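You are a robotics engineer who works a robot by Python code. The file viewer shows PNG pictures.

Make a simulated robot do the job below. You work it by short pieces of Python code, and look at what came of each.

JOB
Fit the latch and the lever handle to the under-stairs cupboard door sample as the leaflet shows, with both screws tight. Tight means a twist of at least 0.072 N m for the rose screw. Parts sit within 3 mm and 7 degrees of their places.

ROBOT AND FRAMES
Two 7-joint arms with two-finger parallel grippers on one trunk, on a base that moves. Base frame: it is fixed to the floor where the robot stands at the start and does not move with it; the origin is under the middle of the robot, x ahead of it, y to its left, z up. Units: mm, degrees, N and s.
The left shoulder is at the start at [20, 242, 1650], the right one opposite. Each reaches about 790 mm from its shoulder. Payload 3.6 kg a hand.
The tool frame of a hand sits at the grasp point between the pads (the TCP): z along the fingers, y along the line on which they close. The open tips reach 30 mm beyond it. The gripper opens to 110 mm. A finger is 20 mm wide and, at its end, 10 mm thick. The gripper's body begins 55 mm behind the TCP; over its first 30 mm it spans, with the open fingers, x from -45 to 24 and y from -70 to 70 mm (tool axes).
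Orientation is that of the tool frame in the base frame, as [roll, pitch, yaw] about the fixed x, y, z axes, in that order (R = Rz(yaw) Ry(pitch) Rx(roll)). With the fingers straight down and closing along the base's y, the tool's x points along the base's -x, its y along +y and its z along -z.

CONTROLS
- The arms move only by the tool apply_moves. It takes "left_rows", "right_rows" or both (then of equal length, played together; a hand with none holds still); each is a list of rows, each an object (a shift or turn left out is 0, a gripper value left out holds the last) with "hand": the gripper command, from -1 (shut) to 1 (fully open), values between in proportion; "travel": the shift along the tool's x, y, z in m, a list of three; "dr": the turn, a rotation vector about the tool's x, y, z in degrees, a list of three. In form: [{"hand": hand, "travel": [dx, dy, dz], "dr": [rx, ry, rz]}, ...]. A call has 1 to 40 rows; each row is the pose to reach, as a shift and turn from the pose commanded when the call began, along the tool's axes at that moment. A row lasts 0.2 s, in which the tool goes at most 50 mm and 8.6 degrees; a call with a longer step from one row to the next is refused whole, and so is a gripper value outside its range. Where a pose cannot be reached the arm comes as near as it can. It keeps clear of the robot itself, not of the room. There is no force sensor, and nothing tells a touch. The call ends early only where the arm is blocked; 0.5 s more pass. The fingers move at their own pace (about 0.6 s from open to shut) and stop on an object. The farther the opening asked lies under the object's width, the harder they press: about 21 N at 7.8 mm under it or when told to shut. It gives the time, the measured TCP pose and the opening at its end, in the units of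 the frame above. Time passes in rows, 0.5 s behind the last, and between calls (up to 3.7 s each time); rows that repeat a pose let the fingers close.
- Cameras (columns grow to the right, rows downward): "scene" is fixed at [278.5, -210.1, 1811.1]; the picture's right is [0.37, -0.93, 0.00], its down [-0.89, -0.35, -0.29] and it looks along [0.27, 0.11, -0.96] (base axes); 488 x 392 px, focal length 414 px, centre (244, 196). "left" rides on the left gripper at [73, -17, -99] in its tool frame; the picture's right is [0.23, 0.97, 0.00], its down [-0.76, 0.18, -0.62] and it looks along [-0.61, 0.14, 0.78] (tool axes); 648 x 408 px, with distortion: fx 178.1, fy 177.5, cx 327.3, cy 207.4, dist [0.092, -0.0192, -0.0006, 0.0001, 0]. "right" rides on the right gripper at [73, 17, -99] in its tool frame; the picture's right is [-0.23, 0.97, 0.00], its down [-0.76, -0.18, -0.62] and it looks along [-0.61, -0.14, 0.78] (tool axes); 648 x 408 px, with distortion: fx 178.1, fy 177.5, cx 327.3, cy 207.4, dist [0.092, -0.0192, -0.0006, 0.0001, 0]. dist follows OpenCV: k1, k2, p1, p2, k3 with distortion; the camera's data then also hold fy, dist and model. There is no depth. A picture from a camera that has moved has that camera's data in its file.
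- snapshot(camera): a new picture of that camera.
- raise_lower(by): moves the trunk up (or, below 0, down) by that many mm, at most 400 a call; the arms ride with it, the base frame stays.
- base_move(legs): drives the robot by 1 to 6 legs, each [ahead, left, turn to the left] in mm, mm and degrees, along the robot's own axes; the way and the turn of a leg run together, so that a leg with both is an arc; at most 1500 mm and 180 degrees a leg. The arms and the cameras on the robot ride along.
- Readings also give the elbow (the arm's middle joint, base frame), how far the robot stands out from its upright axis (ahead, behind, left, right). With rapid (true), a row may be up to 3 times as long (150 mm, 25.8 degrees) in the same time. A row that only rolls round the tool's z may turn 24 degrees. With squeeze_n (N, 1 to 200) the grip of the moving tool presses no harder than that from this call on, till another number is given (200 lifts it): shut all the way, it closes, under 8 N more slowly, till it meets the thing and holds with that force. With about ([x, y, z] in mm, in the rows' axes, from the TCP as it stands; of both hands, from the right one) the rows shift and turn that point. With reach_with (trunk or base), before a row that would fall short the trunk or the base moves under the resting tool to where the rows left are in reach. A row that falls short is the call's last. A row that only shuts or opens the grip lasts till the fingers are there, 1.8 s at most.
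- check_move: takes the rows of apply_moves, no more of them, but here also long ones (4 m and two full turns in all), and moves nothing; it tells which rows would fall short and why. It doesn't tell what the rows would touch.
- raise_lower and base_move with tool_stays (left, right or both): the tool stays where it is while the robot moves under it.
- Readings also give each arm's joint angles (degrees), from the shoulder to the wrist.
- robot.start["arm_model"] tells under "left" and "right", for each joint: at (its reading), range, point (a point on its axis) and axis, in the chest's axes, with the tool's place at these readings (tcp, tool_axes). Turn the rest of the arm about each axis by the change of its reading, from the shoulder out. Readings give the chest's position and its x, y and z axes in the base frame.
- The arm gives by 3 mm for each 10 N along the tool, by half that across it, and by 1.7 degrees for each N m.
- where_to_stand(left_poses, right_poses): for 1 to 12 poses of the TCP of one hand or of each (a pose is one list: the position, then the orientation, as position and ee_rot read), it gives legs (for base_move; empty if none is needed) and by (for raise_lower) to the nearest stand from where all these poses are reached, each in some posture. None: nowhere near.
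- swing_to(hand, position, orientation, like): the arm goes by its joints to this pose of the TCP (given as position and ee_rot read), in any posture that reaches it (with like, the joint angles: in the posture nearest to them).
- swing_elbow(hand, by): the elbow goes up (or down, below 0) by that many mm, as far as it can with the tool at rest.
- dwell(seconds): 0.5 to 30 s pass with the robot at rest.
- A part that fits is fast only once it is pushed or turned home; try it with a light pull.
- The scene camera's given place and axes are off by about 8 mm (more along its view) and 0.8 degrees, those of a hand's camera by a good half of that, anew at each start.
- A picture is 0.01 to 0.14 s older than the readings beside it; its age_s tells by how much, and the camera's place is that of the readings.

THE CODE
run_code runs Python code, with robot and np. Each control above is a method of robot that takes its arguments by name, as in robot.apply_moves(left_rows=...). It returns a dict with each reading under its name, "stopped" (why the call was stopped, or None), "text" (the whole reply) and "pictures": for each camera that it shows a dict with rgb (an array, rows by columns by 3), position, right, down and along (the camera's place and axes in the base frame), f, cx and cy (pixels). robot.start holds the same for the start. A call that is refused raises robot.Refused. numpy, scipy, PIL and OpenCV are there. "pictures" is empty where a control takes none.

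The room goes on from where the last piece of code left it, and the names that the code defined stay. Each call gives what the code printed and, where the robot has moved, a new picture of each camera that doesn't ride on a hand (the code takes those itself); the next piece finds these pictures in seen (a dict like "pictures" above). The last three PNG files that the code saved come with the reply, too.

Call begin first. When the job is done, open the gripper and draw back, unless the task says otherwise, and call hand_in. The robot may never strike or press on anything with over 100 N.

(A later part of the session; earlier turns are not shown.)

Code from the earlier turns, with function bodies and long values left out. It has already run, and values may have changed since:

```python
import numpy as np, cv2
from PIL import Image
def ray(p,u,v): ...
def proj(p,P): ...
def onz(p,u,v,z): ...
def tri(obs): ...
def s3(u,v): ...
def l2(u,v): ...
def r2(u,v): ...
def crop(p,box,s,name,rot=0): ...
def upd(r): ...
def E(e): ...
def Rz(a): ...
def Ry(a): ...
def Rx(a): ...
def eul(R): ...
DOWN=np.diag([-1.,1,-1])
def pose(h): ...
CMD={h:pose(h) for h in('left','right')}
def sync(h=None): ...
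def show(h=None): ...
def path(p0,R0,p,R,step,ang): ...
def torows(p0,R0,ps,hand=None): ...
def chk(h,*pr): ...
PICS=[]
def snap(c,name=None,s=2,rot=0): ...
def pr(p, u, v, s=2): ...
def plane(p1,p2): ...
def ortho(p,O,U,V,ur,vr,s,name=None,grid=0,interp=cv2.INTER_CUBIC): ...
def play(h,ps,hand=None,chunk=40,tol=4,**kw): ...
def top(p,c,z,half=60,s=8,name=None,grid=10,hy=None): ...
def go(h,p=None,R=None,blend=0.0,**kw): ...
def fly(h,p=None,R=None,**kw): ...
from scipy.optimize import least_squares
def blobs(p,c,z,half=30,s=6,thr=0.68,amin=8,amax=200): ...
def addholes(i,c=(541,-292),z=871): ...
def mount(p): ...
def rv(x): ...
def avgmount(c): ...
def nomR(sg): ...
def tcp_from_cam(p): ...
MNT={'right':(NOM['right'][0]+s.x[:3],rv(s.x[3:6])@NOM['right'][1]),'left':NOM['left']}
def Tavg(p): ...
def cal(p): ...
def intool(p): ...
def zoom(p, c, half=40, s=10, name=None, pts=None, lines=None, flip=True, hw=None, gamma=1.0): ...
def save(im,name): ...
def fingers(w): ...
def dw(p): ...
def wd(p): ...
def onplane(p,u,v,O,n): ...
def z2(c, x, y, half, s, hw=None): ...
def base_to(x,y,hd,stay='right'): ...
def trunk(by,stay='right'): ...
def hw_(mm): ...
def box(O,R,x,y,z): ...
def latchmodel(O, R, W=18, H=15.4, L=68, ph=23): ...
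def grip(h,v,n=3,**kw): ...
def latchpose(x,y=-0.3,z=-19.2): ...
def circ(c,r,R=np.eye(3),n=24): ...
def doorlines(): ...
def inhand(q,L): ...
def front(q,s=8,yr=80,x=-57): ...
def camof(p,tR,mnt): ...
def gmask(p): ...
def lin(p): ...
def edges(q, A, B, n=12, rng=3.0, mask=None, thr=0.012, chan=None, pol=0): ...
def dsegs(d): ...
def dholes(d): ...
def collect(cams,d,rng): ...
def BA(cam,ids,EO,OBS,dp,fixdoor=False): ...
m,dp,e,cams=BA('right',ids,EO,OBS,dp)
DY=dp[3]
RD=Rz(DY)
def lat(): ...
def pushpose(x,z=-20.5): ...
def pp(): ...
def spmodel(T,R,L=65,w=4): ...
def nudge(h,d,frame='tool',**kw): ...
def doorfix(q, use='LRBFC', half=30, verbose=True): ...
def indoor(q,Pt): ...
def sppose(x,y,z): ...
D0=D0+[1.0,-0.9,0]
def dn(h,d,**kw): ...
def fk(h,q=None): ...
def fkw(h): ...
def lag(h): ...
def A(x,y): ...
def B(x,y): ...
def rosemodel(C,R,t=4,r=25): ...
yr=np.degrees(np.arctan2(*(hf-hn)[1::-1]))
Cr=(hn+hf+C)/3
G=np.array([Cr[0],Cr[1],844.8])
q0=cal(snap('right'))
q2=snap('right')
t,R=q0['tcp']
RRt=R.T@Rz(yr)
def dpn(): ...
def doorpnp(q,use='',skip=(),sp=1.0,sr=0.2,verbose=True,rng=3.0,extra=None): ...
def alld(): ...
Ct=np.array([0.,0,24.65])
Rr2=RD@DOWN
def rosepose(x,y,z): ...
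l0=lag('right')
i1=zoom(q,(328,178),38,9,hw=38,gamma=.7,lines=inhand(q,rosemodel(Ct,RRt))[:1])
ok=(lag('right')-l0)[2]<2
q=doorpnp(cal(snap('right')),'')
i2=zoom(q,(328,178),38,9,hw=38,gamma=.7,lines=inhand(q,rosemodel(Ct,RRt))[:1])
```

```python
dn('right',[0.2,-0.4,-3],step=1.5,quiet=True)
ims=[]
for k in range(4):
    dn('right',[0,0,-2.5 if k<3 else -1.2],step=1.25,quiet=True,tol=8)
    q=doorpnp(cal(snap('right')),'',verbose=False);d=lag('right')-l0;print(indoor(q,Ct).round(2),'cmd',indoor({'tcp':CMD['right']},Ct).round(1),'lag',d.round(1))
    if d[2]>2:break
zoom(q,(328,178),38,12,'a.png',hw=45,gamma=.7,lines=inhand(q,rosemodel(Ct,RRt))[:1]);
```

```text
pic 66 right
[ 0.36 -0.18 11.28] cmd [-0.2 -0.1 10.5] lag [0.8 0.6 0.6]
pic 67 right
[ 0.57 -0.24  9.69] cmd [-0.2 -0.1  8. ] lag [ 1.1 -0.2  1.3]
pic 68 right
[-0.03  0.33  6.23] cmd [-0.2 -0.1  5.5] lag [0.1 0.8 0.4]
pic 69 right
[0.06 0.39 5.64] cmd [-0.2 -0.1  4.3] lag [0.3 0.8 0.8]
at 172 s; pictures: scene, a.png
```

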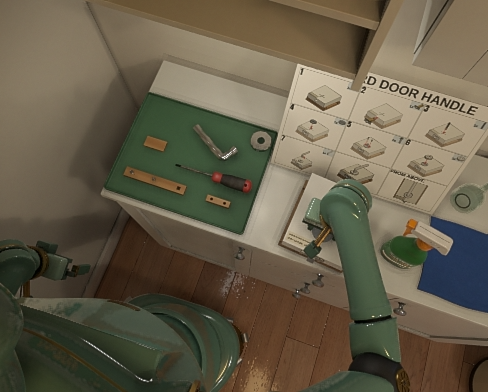

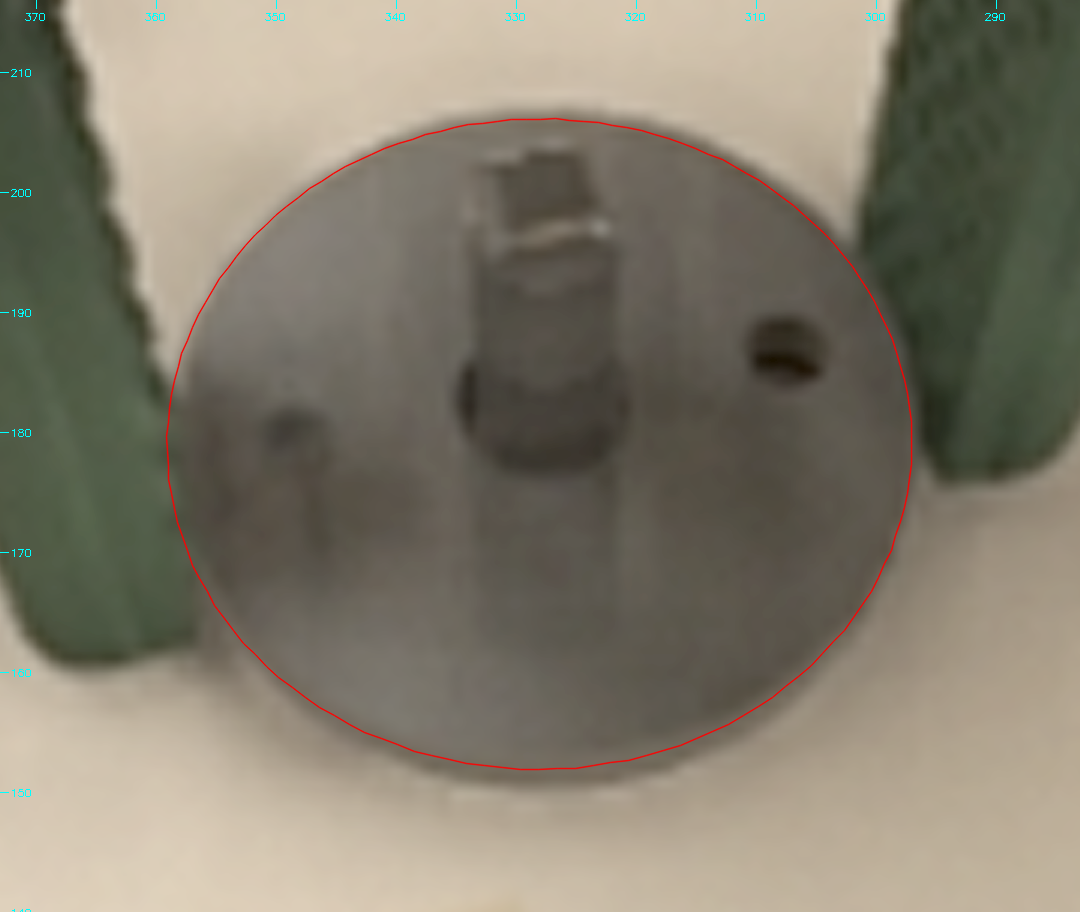

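```python
dn('right',[0,0,0.5],quiet=True)
grip('right',hw_(60))
dn('right',[0,0,12],step=4)
grip('right',hw_(22))
l0=lag('right');TIP=np.array([0,0,30.])
for dz in(-6,-3,-3,-2):
    dn('right',[0,0,dz],step=1.5,quiet=True,tol=9)
    q=doorpnp(cal(snap('right')),'',verbose=False);d=lag('right')-l0;print(indoor(q,TIP).round(2),'cmd',indoor({'tcp':CMD['right']},TIP).round(1),'lag',d.round(1))
dn('right',[0,0,42],step=10,tol=9)
grip('right',hw_(70))
q=doorpnp(cal(snap('right')),'')
zoom(q,proj(q,dw([0,0,8]))[0],38,12,'a.png',hw=45,gamma=.7,lines=rosemodel(dw([0,0,4]),RD@Rz(90)));
```

```text
opening 59.9
right at [ 542.7 -294.3  911.3] err [-0.7 -0.7  0.2] rot err [-0.  -0.3 -0.2] open 59.9 q [26.2, 43.7, -30.2, 98.9, 88.2, -118.3, 75.2]
opening 22.1
pic 70 right
[0.19 0.08 6.5 ] cmd [-0.2 -0.1  5.4] lag [1.  0.2 0.9]
pic 71 right
[-0.12 -0.28  5.35] cmd [-0.2 -0.1  2.4] lag [ 0.9 -0.5  2.5]
pic 72 right
[-0.13 -0.29  5.17] cmd [-0.2 -0.1 -0.6] lag [ 1.7 -0.5  5.7]
pic 73 right
[-0.13 -0.29  5.2 ] cmd [-0.2 -0.1 -2.6] lag [ 1.8 -1.   7.4]
right at [ 543.3 -292.5  939.6] err [-0.1  1.1  0.5] rot err [-0.  -0.4 -0.2] open 22.1 q [28.5, 45.7, -30.2, 102.0, 94.0, -123.0, 79.9]
opening 70.3
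pic 74 right
pnp n 38 0 corr [-0.37 -0.47  0.34 -0.11  0.04  0.01] rms 0.37
at 180 s; pictures: scene, a.png
```

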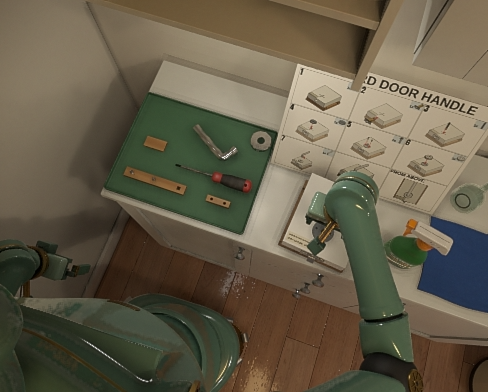

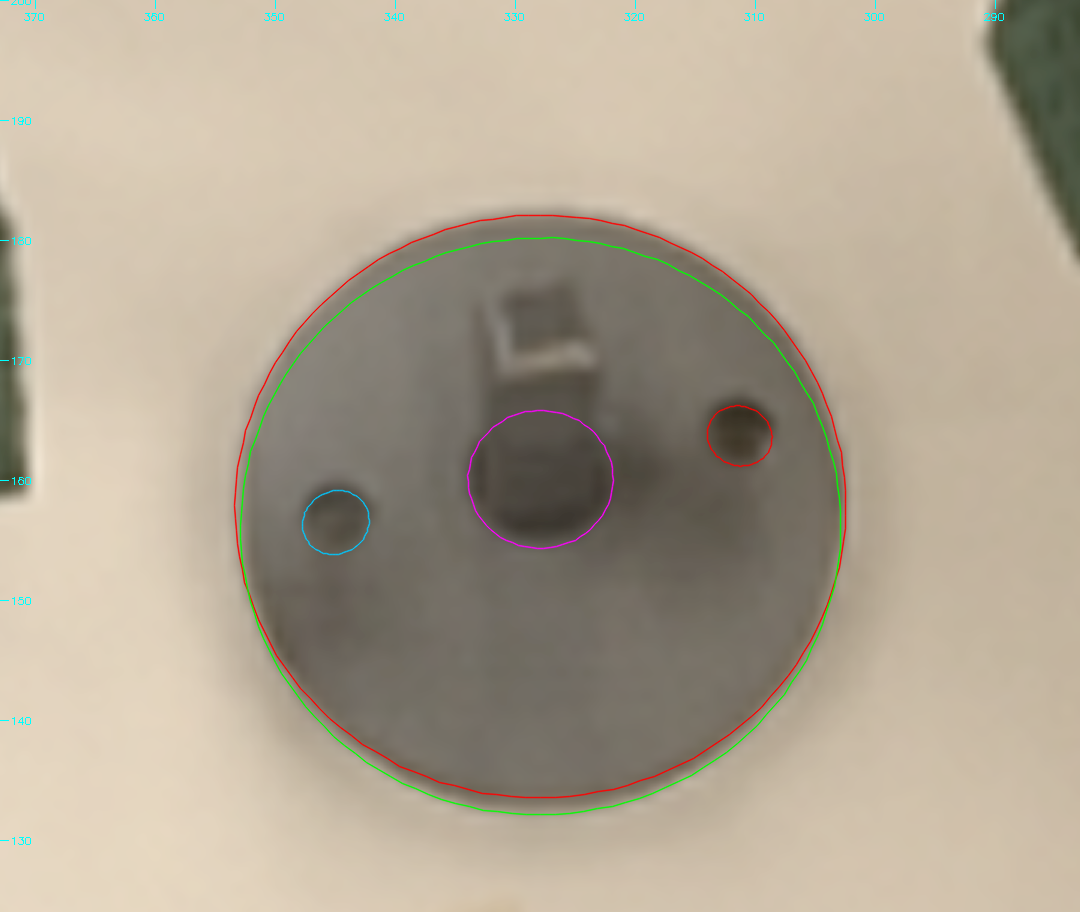

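```python
fly('right',[535,-200,975],Rz(20)@Ry(-5)@DOWN)
fly('right',[540,-40,950],Rz(45)@Ry(-10)@DOWN)
base_to(135,0,12)
fly('right',[535,125,880],Rz(80)@Ry(-5)@DOWN,hand=hw_(50))
fly('right',[530,150,862],Rz(80)@Ry(-5)@DOWN)
p1=cal(snap('right'))
fly('right',[545,150,862],Rz(5)@Ry(-30)@DOWN)
p2=cal(snap('right'))
ims=[]
for P in([526,136,817],[523,196,817]):
    ims.append(np.hstack([zoom(p,proj(p,P)[0],15,20,hw=15,gamma=.7) for p in(p1,p2)]))
save(np.vstack(ims),'a.png')
Image.fromarray(p2['rgb'][::-1,::-1]).resize((1296,816),Image.BICUBIC).save('b.png')
```

```text
right at [ 535.1 -200.5  975.7] err [ 0.1 -0.5  0.7] rot err [-0.2 -0.2  0.2] open 70.3 q [35.2, 39.2, -38.5, 111.4, 95.9, -130.2, 76.8]
right at [539.5 -39.3 951.9] err [-0.5  0.7  1.9] rot err [-0.   0.1 -0.3] open 70.3 q [39.1, 16.9, -48.1, 100.1, 80.4, -125.1, 56.7]
base None [133.1, -1.8, 12.2] [428.0, 297.0, 309.0, 438.0] chest [158.8, 4.5, 1300.2]
left [270.3, 273.7, 821.9] [179.9, 10.1, -168.0] open 110.0 q [-35.8, -1.5, 0.3, 129.1, 27.7, -95.1, 27.4] elb [-43.1, 197.9, 1038.2]
right [540.0, -39.6, 951.2] [-180.0, 10.2, -134.8] open 70.3 q [31.1, 27.0, -46.8, 116.3, 82.6, -128.2, 69.1] elb [401.3, -319.0, 1049.1]
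right at [534.7 124.4 878.5] err [-0.3 -0.6 -1.5] rot err [-0.3  0.2  0.1] open 50.4 q [41.6, -0.2, -60.5, 76.6, 69.9, -112.2, 27.2]
right at [528.9 149.9 863.1] err [-1.1 -0.1  1.1] rot err [-0.2  0.2  0.1] open 50.4 q [42.3, -5.0, -62.0, 68.4, 65.7, -106.2, 24.0]
pic 75 right
right at [545.5 150.  860.4] err [ 0.5  0.  -1.6] rot err [ 0.4 -0.1 -0.4] open 50.4 q [26.2, -9.3, -56.1, 76.0, 17.1, -99.5, 95.5]
pic 76 right
at 190 s; pictures: scene, a.png, b.png
```

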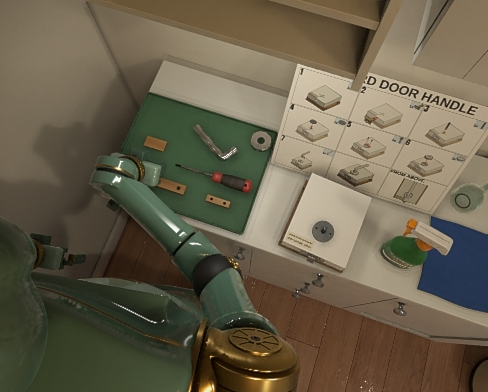

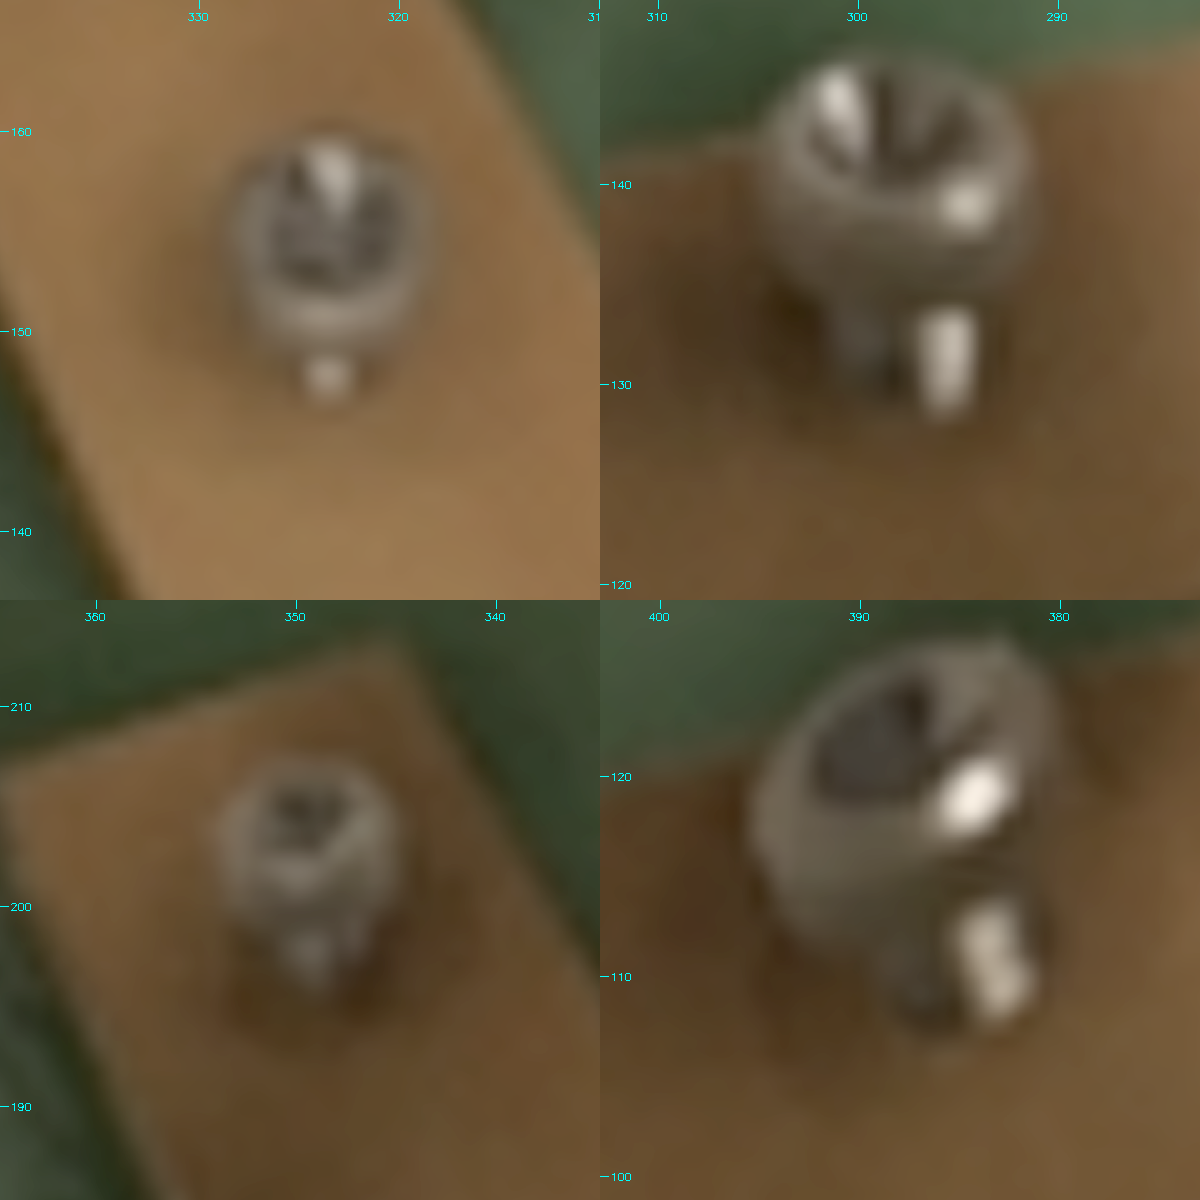

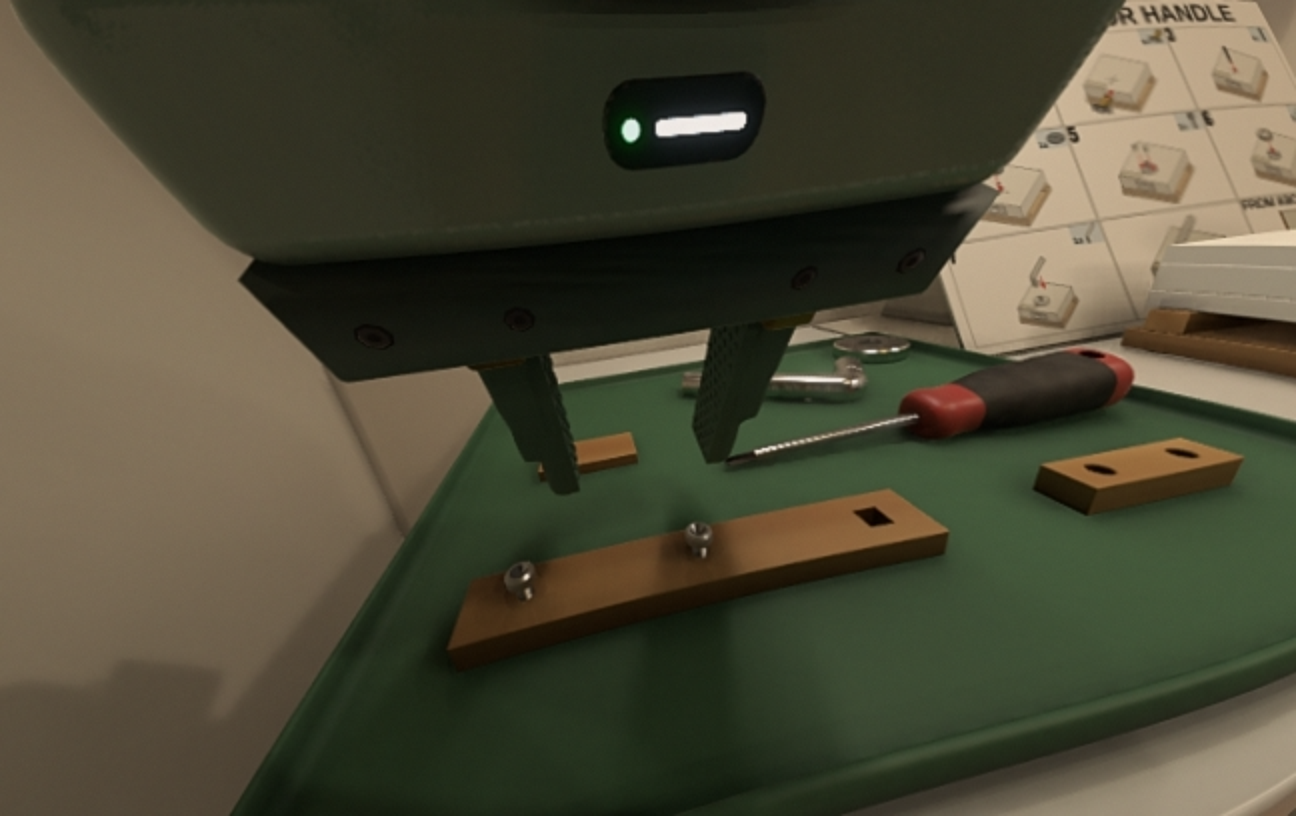

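```python
def zz(p,P,x,y):return (p,*z2(proj(p,P)[0],x,y,15,20,15))
Pa=[526,136,817];Pb=[523,196,817]
Sa,e1=tri([zz(p1,Pa,332,228),zz(p2,Pa,297,128)]);Sb,e2=tri([zz(p1,Pb,308,218),zz(p2,Pb,297,135)]);print(Sa,e1,Sb,e2)
print('foot',tri([zz(p1,Pa,332,362),zz(p2,Pa,302,385)]),tri([zz(p1,Pb,323,358),zz(p2,Pb,350,400)]))
def scmodel(T,R=np.eye(3),hr=4,hh=4,L=9.5):
    T=np.array(T,float);return [circ(T,3,R),circ(T-R[:,2]*1,hr,R),circ(T-R[:,2]*hh,hr,R),circ(T-R[:,2]*L,2,R)]
save(np.vstack([np.hstack([zoom(p,proj(p,P)[0],15,20,hw=15,gamma=.7,lines=scmodel(S,L=S[2]-814)) for p in(p1,p2)]) for P,S in((Pa,Sa),(Pb,Sb))]),'a.png')
```

```text
[527.2 135.4 823.2] [np.float64(0.1), np.float64(0.1)] [523.9 195.3 823.1] [np.float64(0.4), np.float64(0.4)]
foot (array([527.3, 135.6, 811.6]), [np.float64(0.3), np.float64(0.3)]) (array([523.6, 195.7, 812.1]), [np.float64(0.2), np.float64(0.2)])
at 190 s; pictures: a.png
```

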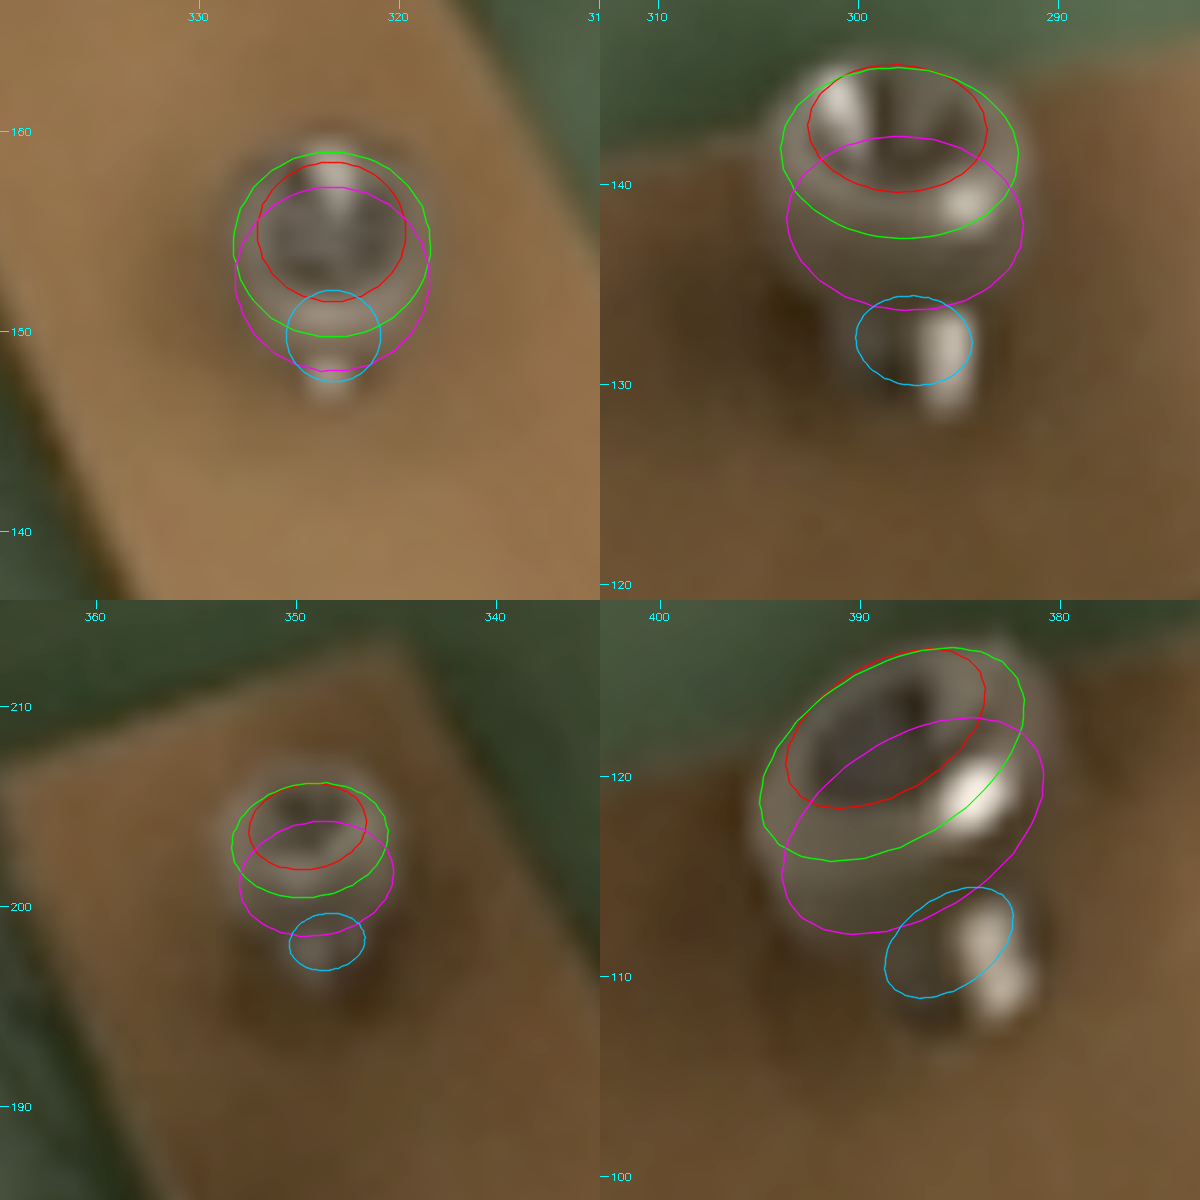

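```python
def scmodel(T,R=np.eye(3),hr=4.75,hh=3.8,L=19.8):
    T=np.array(T,float);return [circ(T,3.4,R),circ(T-R[:,2]*1,hr,R),circ(T-R[:,2]*hh,hr,R),circ(T-R[:,2]*L,2.4,R)]
Rp=Rz(80)@DOWN
fly('right',Sa+[0,0,50],Rp,hand=hw_(26))
fly('right',Sa+[0,0,34],step=6)
q=cal(snap('right'));i1=zoom(q,(327,176),22,15,hw=22,gamma=.7,lines=scmodel(Sa,L=10.7))
print(q['tcp'][1].T@(Sa-q['tcp'][0]))
go('right',Sa+[0,0,24.7],step=3)
q=cal(snap('right'));i2=zoom(q,(327,176),22,15,hw=22,gamma=.7,lines=scmodel(Sa,L=10.7))
print(q['tcp'][1].T@(Sa-q['tcp'][0]))
save(np.hstack([i1,i2]),'a.png')
```

```text
right at [527.5 136.3 872.4] err [ 0.3  0.9 -0.8] rot err [ 0.1 -0.2 -0.2] open 26.4 q [40.6, -6.0, -58.2, 70.4, 67.1, -117.4, 28.3]
right at [527.7 135.8 858. ] err [0.5 0.4 0.8] rot err [ 0.1 -0.1 -0.1] open 26.4 q [40.3, -6.2, -59.1, 67.8, 64.9, -113.4, 25.8]
pic 77 right
[ 0.07045889  0.99662058 34.49722813]
right at [527.4 134.1 849.5] err [ 0.2 -1.3  1.6] rot err [ 0.1 -0.1 -0.3] open 26.4 q [40.1, -6.4, -59.6, 66.0, 63.6, -110.8, 24.2]
pic 78 right
[-1.11952663  0.50847599 26.17068551]
at 195 s; pictures: scene, a.png
```

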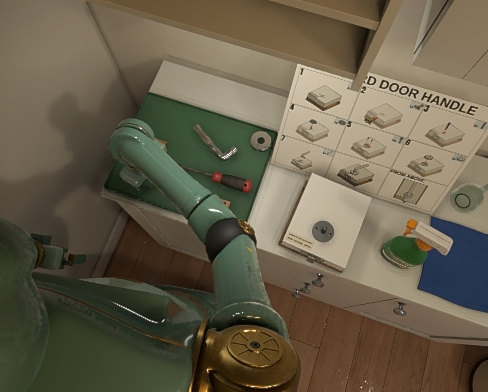

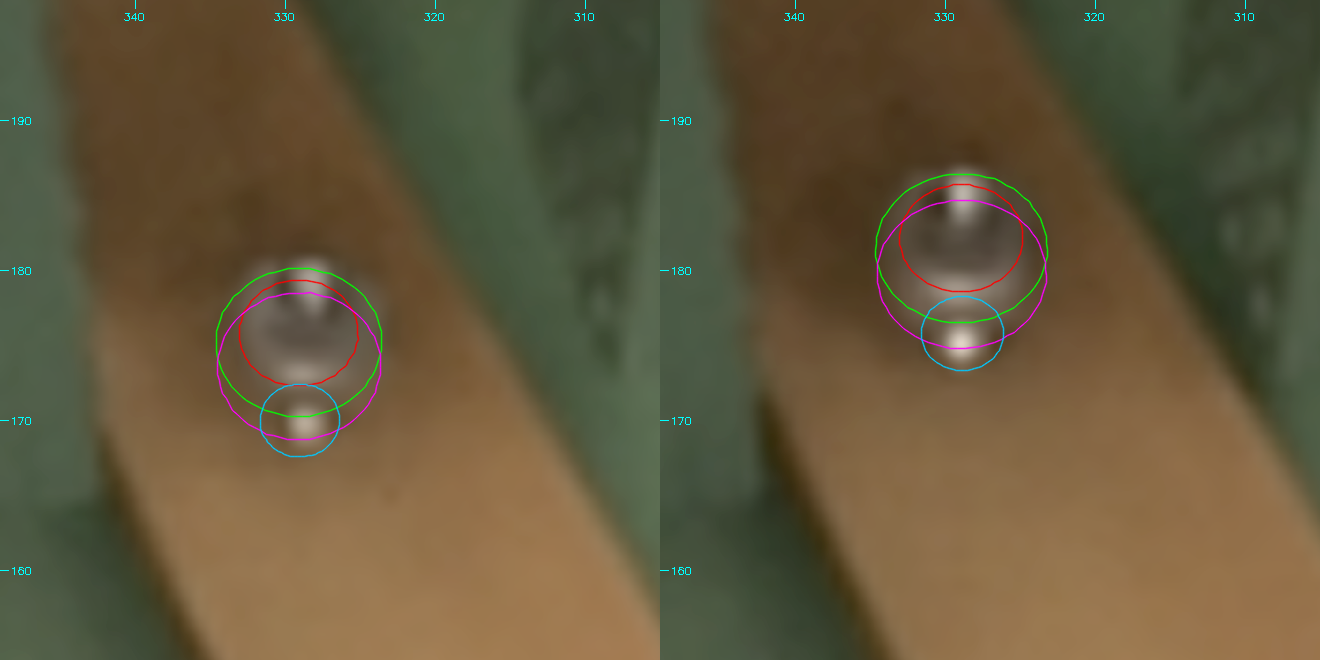

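```python
nudge('right',[-1.2,0.5,1.0])
q0=cal(snap('right'));St=q0['tcp'][1].T@(Sa-q0['tcp'][0]);print(St)
grip('right',-1,n=4)
q1=snap('right')
nudge('right',[0,0,14],'w',step=3)
nudge('right',[0,0,30],'w',step=15)
q2=snap('right')
St=np.array([0,0,24.8]);FL=np.diag([1.,-1,-1])
save(np.hstack([zoom(intool(q['id']),(327,176),20,12,hw=18,gamma=.6,lines=scmodel(St,FL)) for q in(q0,q1,q2)]),'a.png')
```

```text
right at [527.5 136.5 848.1] err [ 0.6 -0.2  1.2] rot err [ 0.1 -0.1 -0.3] open 26.4 q [40.2, -6.6, -59.7, 65.4, 63.3, -110.4, 23.9]
pic 79 right
[ 0.16021759  0.70824847 24.23218866]
opening 7.9
pic 80 right
right at [526.8 134.9 862.1] err [-0.1 -1.8  1.2] rot err [ 0.2 -0.2 -0.1] open 7.9 q [40.3, -6.3, -58.7, 68.3, 65.4, -114.4, 26.3]
right at [528.6 134.4 891.6] err [ 1.7 -2.3  0.7] rot err [ 0.2 -0.2 -0.1] open 7.9 q [40.9, -6.2, -56.8, 73.3, 69.9, -122.7, 31.7]
pic 81 right
at 199 s; pictures: scene, a.png
```

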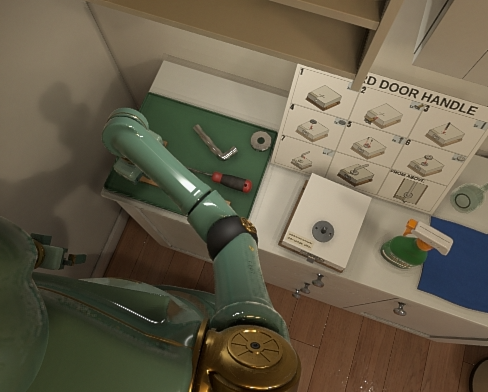

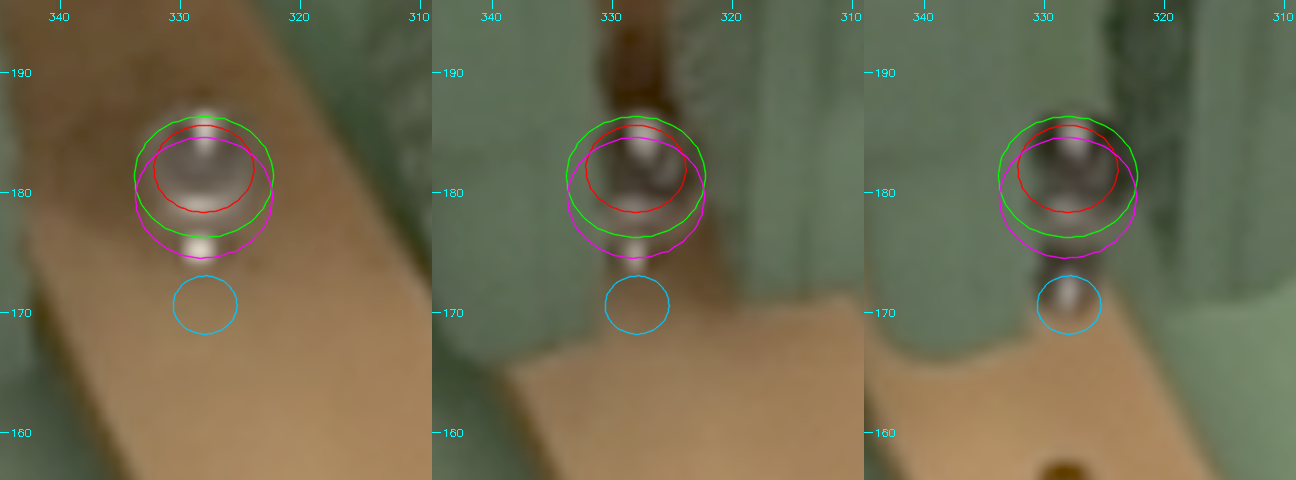

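```python
a=cal(4);b=cal(14)
save(np.hstack([np.array(Image.fromarray(PICS[i]['rgb'][::-1,::-1]).crop((400,0,648,300)).resize((496,600),Image.BICUBIC)) for i in(4,13,7)]),'b.png')
fly('right',[535,60,930],Rz(80)@DOWN)
fly('right',[540,-60,950],Rz(80)@DOWN)
base_to(90,0,3)
```

```text
right at [533.9  61.4 929.7] err [-1.1  1.4 -0.3] rot err [ 0.1 -0.2 -0.2] open 7.9 q [38.2, 6.0, -52.3, 93.3, 85.5, -139.8, 42.9]
right at [539.3 -61.  950.4] err [-0.7 -1.   0.4] rot err [-0.3  0.1  0.3] open 7.9 q [37.4, 28.4, -50.7, 111.4, 98.6, -138.5, 42.8]
base None [92.0, 0.8, 3.2] [503.0, 295.0, 309.0, 369.0] chest [117.7, 1.9, 1299.3]
left [268.3, 250.8, 820.0] [179.8, 10.0, -177.1] open 110.0 q [-35.8, -1.6, 0.3, 129.2, 27.7, -95.1, 27.4] elb [-50.6, 227.9, 1040.4]
right [541.1, -58.6, 951.4] [-180.0, 0.0, -99.7] open 7.9 q [44.1, 14.2, -50.4, 92.7, 92.5, -137.5, 27.6] elb [365.9, -280.7, 1074.0]
at 204 s; pictures: scene, b.png
```

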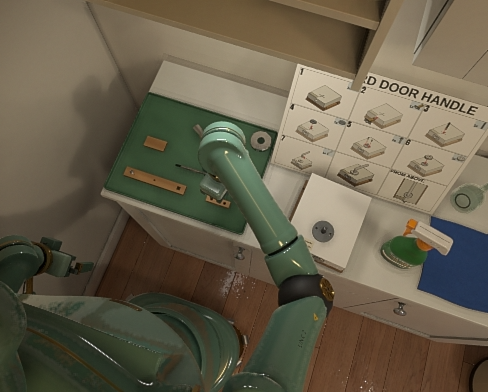

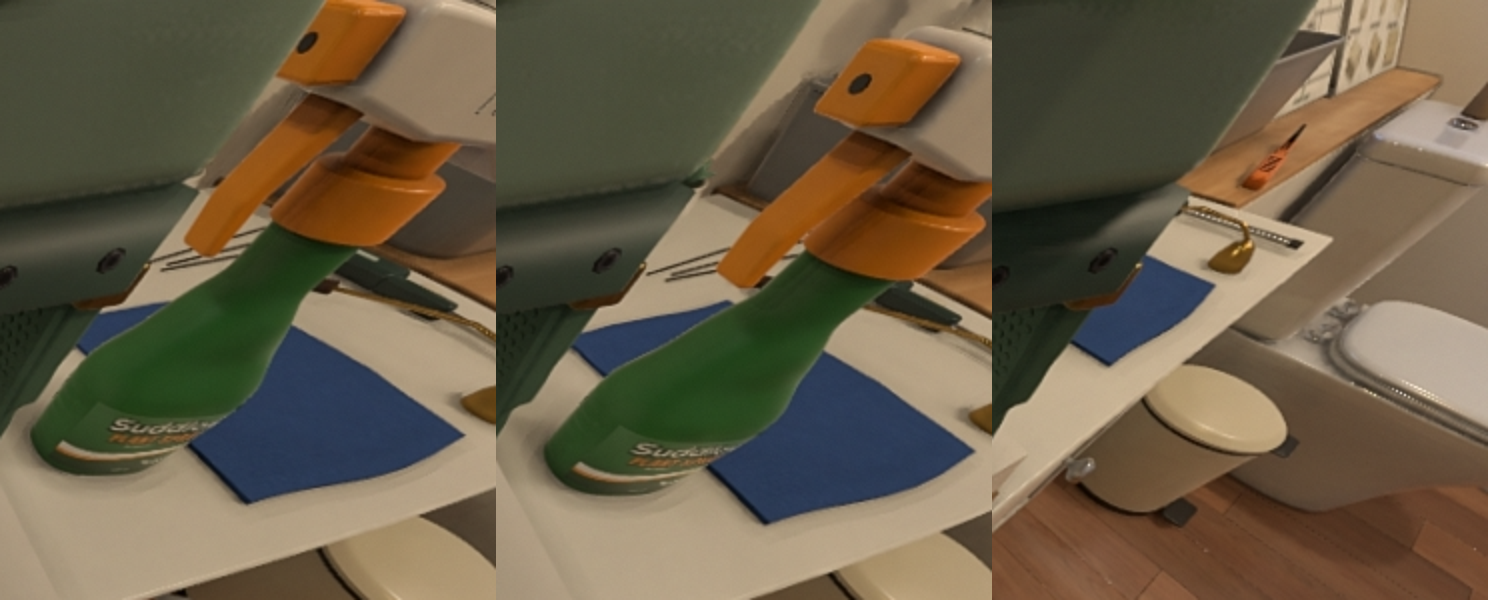

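```python
print(tri([pr(cal(4),800+308,42),pr(cal(13),800+860-496,83)]),tri([pr(cal(4),800+308,42),pr(cal(13),800+860-496,83),pr(cal(0),830,471)]))
print('trigger tip',tri([pr(cal(4),800+205,250),pr(cal(13),800+740-496,282)]))
print('collar',tri([pr(cal(4),800+355,215),pr(cal(13),800+888-496,245),pr(cal(0),903,510)]))
print(onz(*s3(1227,665),1040),onz(*s3(1355,730),1030))
```

```text
(array([ 584.3, -426.8, 1012.8]), [np.float64(0.2), np.float64(0.2)]) (array([ 584.8, -427. , 1014.8]), [np.float64(1.9), np.float64(2.2), np.float64(4.1)])
trigger tip (array([ 575.4, -437.6,  957.6]), [np.float64(0.2), np.float64(0.2)])
collar (array([ 570.4, -481.4,  969.2]), [np.float64(1.9), np.float64(1.6), np.float64(3.0)])
[ 567.33375101 -434.04583427 1040.        ] [ 560.03968718 -523.72415369 1030.        ]
at 204 s; pictures: none, as the robot has not moved
```

```python
Bs=St+[0,0,19.0]
def scpose(R,x,y,z):return dw([x,y,z])-R@Bs
RsR=RD@Rz(90)@DOWN
fly('right',scpose(RsR,0,-5,50),RsR);show('right')
fly('right',scpose(RsR,0,-17,22),step=10)
q=doorpnp(cal(snap('right')));print(indoor(q,Bs).round(2))
i1=zoom(q,(327,165),25,14,hw=25,gamma=.7,lines=rosemodel(dw([0,0,5]),RD@Rz(90),t=5)[2:]+inhand(q,scmodel(St,FL,L=19))[3:])
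go('right',scpose(RsR,0,-17,10),step=4)
q=doorpnp(cal(snap('right')));print(indoor(q,Bs).round(2))
i2=zoom(q,(327,165),25,14,hw=25,gamma=.7,lines=rosemodel(dw([0,0,5]),RD@Rz(90),t=5)[2:]+inhand(q,scmodel(St,FL,L=19))[3:])
save(np.hstack([i1,i2]),'a.png')
zoom(q,(330,170),110,4,'b.png',hw=150,gamma=.7,lines=alld());
```

```text
right at [ 543.3 -298.9  963.2] err [-0.1 -0.4 -0.2] rot err [-0.4 -0.1 -0.2] open 7.9 q [31.3, 43.4, -28.8, 102.2, 98.8, -131.4, -6.6]
right [543.3, -298.9, 963.2] [-179.9, -0.4, -92.4] open 7.9 q [31.3, 43.4, -28.8, 102.2, 98.8, -131.4, -6.6] elb [293.6, -433.2, 1101.7]
right at [ 542.5 -310.1  936. ] err [-0.5  0.4  0.6] rot err [ 0.1  0.1 -0.2] open 7.9 q [27.6, 42.3, -26.5, 99.0, 92.8, -126.1, -14.0]
pic 82 right
pnp n 54 0 corr [-0.86 -0.39 -0.91 -0.1  -0.05 -0.07] rms 0.64
[ -0.85 -17.38  21.02]
right at [ 541.6 -309.8  923.9] err [-1.4  0.7  0.5] rot err [ 0.1  0.1 -0.2] open 7.9 q [26.3, 40.7, -25.3, 97.7, 90.2, -125.3, -15.9]
pic 83 right
pnp n 53 0 corr [ 0.59 -0.57 -0.37 -0.02 -0.16 -0.1 ] rms 0.51
[ -0.42 -16.97   9.92]
at 208 s; pictures: scene, a.png, b.png
```

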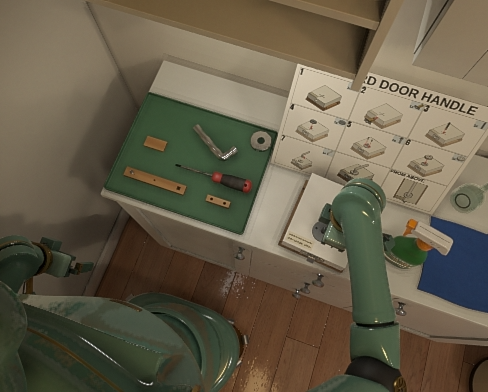

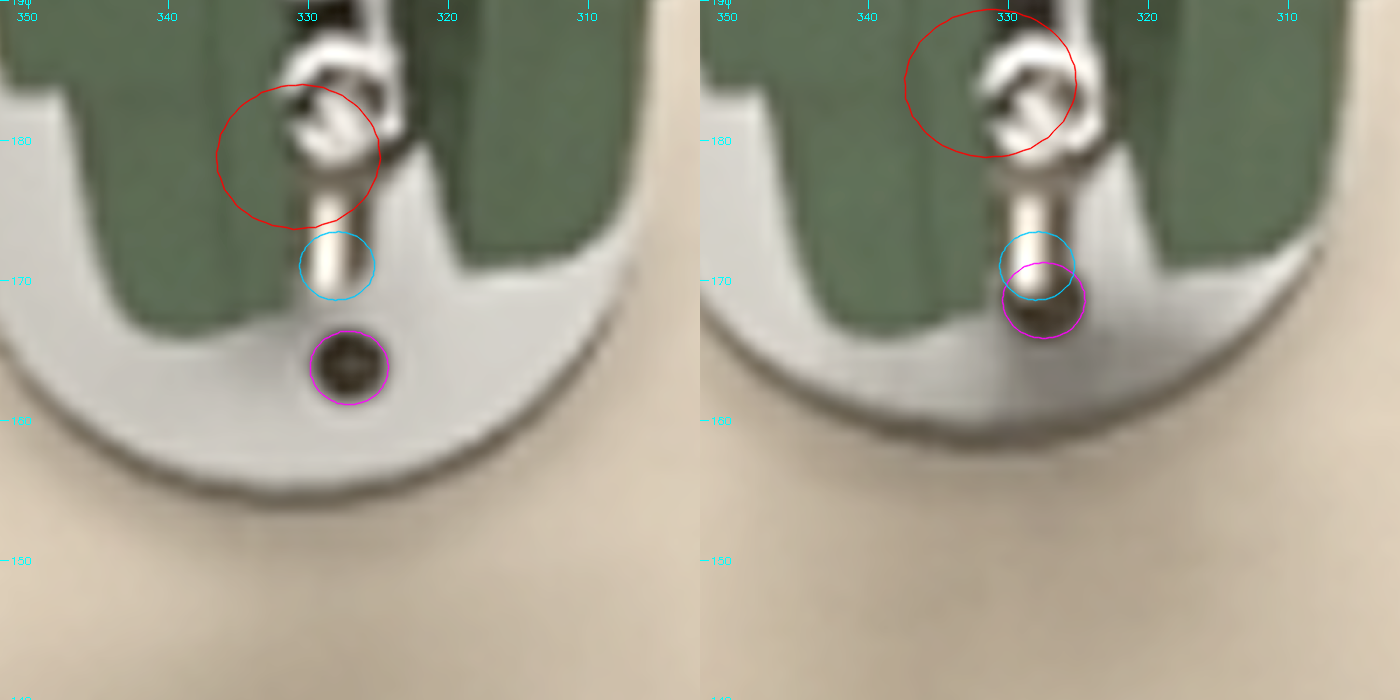

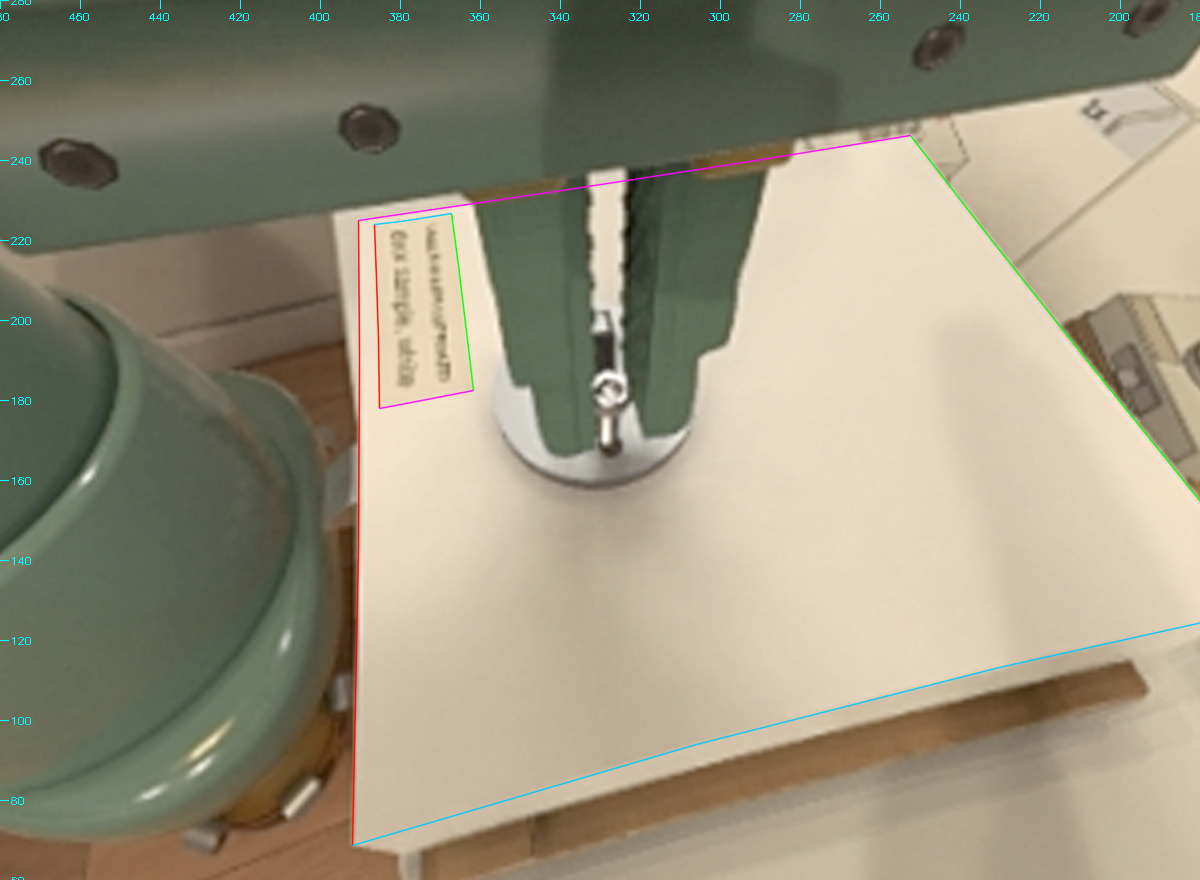

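```python
dn('right',[0.5,0,-2],step=1,quiet=True);l0=lag('right');ims=[]
for k in range(8):
    dn('right',[0,0,-2],step=1,quiet=True,tol=8)
    q=doorpnp(cal(snap('right')),'',verbose=False);d=lag('right')-l0;zc=indoor({'tcp':CMD['right']},Bs);za=indoor(q,Bs);print(za.round(2),'cmd',zc.round(1),'lag',d.round(1))
    ims.append(zoom(q,(327,177),15,11,hw=15,gamma=.7))
    if za[2]-zc[2]>1.5 and d[2]>1.0:break
while len(ims)%4:ims.append(ims[0]*0)
save(np.vstack([np.hstack(ims[i:i+4]) for i in range(0,len(ims),4)]),'a.png')
```

```text
pic 84 right
[  0.44 -17.48   6.02] cmd [  0.5 -17.    6. ] lag [ 0.1 -0.7  0.1]
pic 85 right
[  0.02 -17.72   3.69] cmd [  0.5 -17.    4. ] lag [-0.5 -1.  -0.4]
pic 86 right
[  0.18 -17.22   1.55] cmd [  0.5 -17.    2. ] lag [-0.4  0.3 -1. ]
pic 87 right
[ -0.16 -17.47  -0.18] cmd [  0.5 -17.    0. ] lag [-0.1 -0.9  0. ]
pic 88 right
[  0.17 -17.93  -2.51] cmd [  0.5 -17.   -2. ] lag [ 0.3 -0.8 -0.4]
pic 89 right
[  0.18 -17.19  -4.64] cmd [  0.5 -17.   -4. ] lag [-0.5 -0.3 -1.2]
pic 90 right
[ -0.36 -17.22  -6.93] cmd [  0.5 -17.   -6. ] lag [-0.7 -0.4 -1.3]
pic 91 right
[ -0.36 -17.2   -6.95] cmd [  0.5 -17.   -8. ] lag [ 0.5 -0.8  1.5]
at 214 s; pictures: scene, a.png
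```

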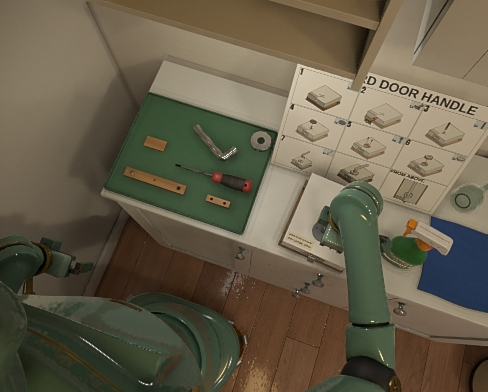

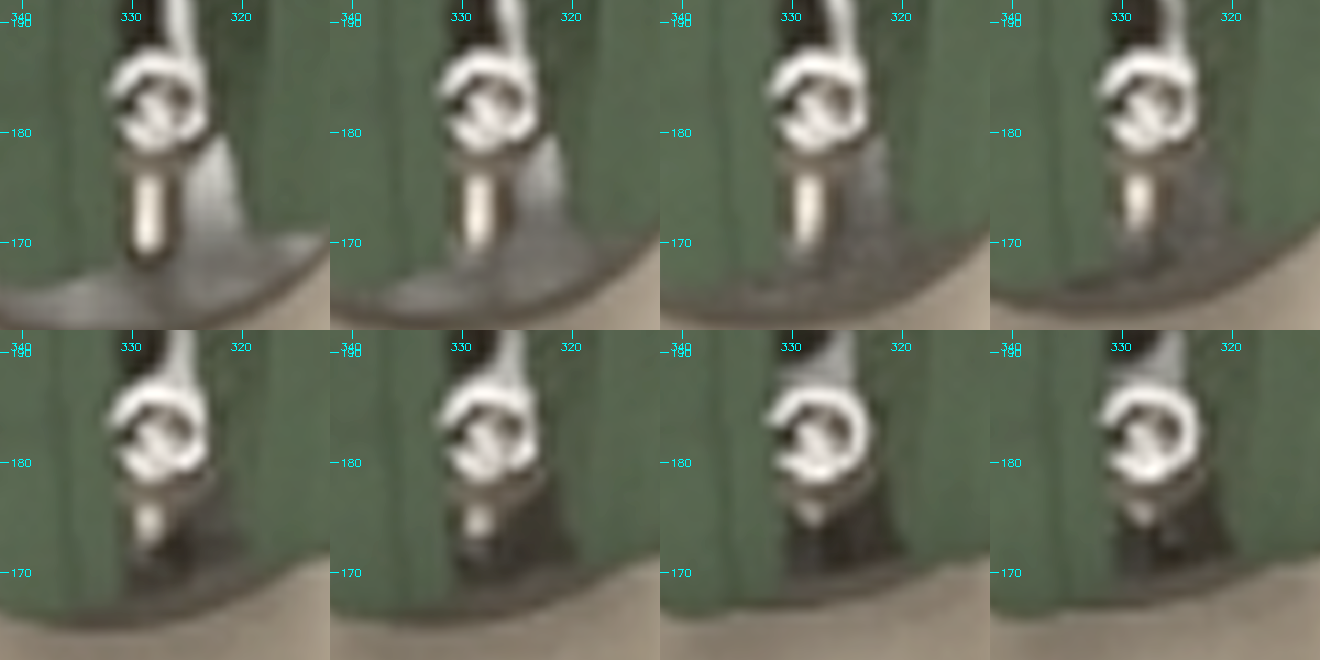

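```python
dn('right',[0,0,1.0],quiet=True)
grip('right',hw_(20))
dn('right',[0,0,15],step=5,quiet=True)
dn('right',[0,0,22],step=11,hand=hw_(45))
q=doorpnp(cal(snap('right')))
zoom(q,proj(q,dw([0,-10,10]))[0],28,14,'b.png',hw=32,gamma=.8,lines=scmodel(dw([0,-17,12]),L=7));
fly('right',[540,-250,960],Rz(80)@DOWN)
fly('right',[540,-60,950],Rz(80)@DOWN)
base_to(140,5,14)
fly('right',Sb+[0,-30,70],Rp,hand=hw_(26))
fly('right',Sb+[0,0,45],Rp,step=15)
fly('right',Sb+[0,0,34],step=6)
q=cal(snap('right'));zoom(q,(327,176),22,15,'a.png',hw=22,gamma=.7,lines=scmodel(Sb,L=10.7))
print(q['tcp'][1].T@(Sb-q['tcp'][0]))
```

```text
opening 20.0
right at [ 542.8 -310.8  943.6] err [-0.7 -0.2  0.2] rot err [ 0.   0.2 -0.1] open 44.9 q [28.5, 42.9, -26.7, 99.7, 94.8, -127.7, -12.4]
pic 92 right
pnp n 27 0 corr [-0.15  0.   -0.02  0.01 -0.09 -0.09] rms 0.29
right at [ 537.9 -251.1  958.9] err [-2.1 -1.1 -1.1] rot err [-0.2  0.   0.3] open 44.9 q [34.1, 39.3, -34.6, 104.0, 98.9, -133.4, 8.9]
right at [540.6 -60.9 951. ] err [ 0.6 -0.9  1. ] rot err [ 0.4 -0.3 -0.1] open 44.9 q [44.0, 14.6, -50.3, 93.1, 92.1, -136.7, 27.5]
base None [143.9, 5.9, 13.7] [432.0, 304.0, 310.0, 461.0] chest [164.3, 11.0, 1299.6]
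left [268.3, 283.6, 820.7] [179.8, 10.1, -166.3] open 110.0 q [-35.8, -1.6, 0.3, 129.1, 27.7, -95.1, 27.4] elb [-42.1, 201.0, 1038.4]
right [540.5, -60.7, 951.0] [180.0, 0.3, -100.1] open 44.9 q [35.5, 31.8, -49.7, 115.0, 98.3, -136.9, 43.8] elb [433.4, -323.6, 1070.9]
right at [524.3 166.3 891.4] err [ 0.4  1.  -1.7] rot err [-0.1  0.  -0.2] open 26.0 q [43.6, -7.3, -60.6, 70.6, 71.7, -119.9, 34.5]
right at [523.7 196.6 867.3] err [-0.2  1.3 -0.8] rot err [-0.1  0.  -0.2] open 26.0 q [45.7, -13.7, -62.5, 56.7, 65.7, -108.8, 27.0]
right at [524.3 195.1 856.9] err [ 0.4 -0.2 -0.2] rot err [-0.1  0.  -0.2] open 26.0 q [45.4, -13.9, -63.0, 54.7, 64.4, -106.1, 25.2]
pic 93 right
[-0.17783481  0.3498631  34.65111323]
at 227 s; pictures: scene, b.png, a.png
```

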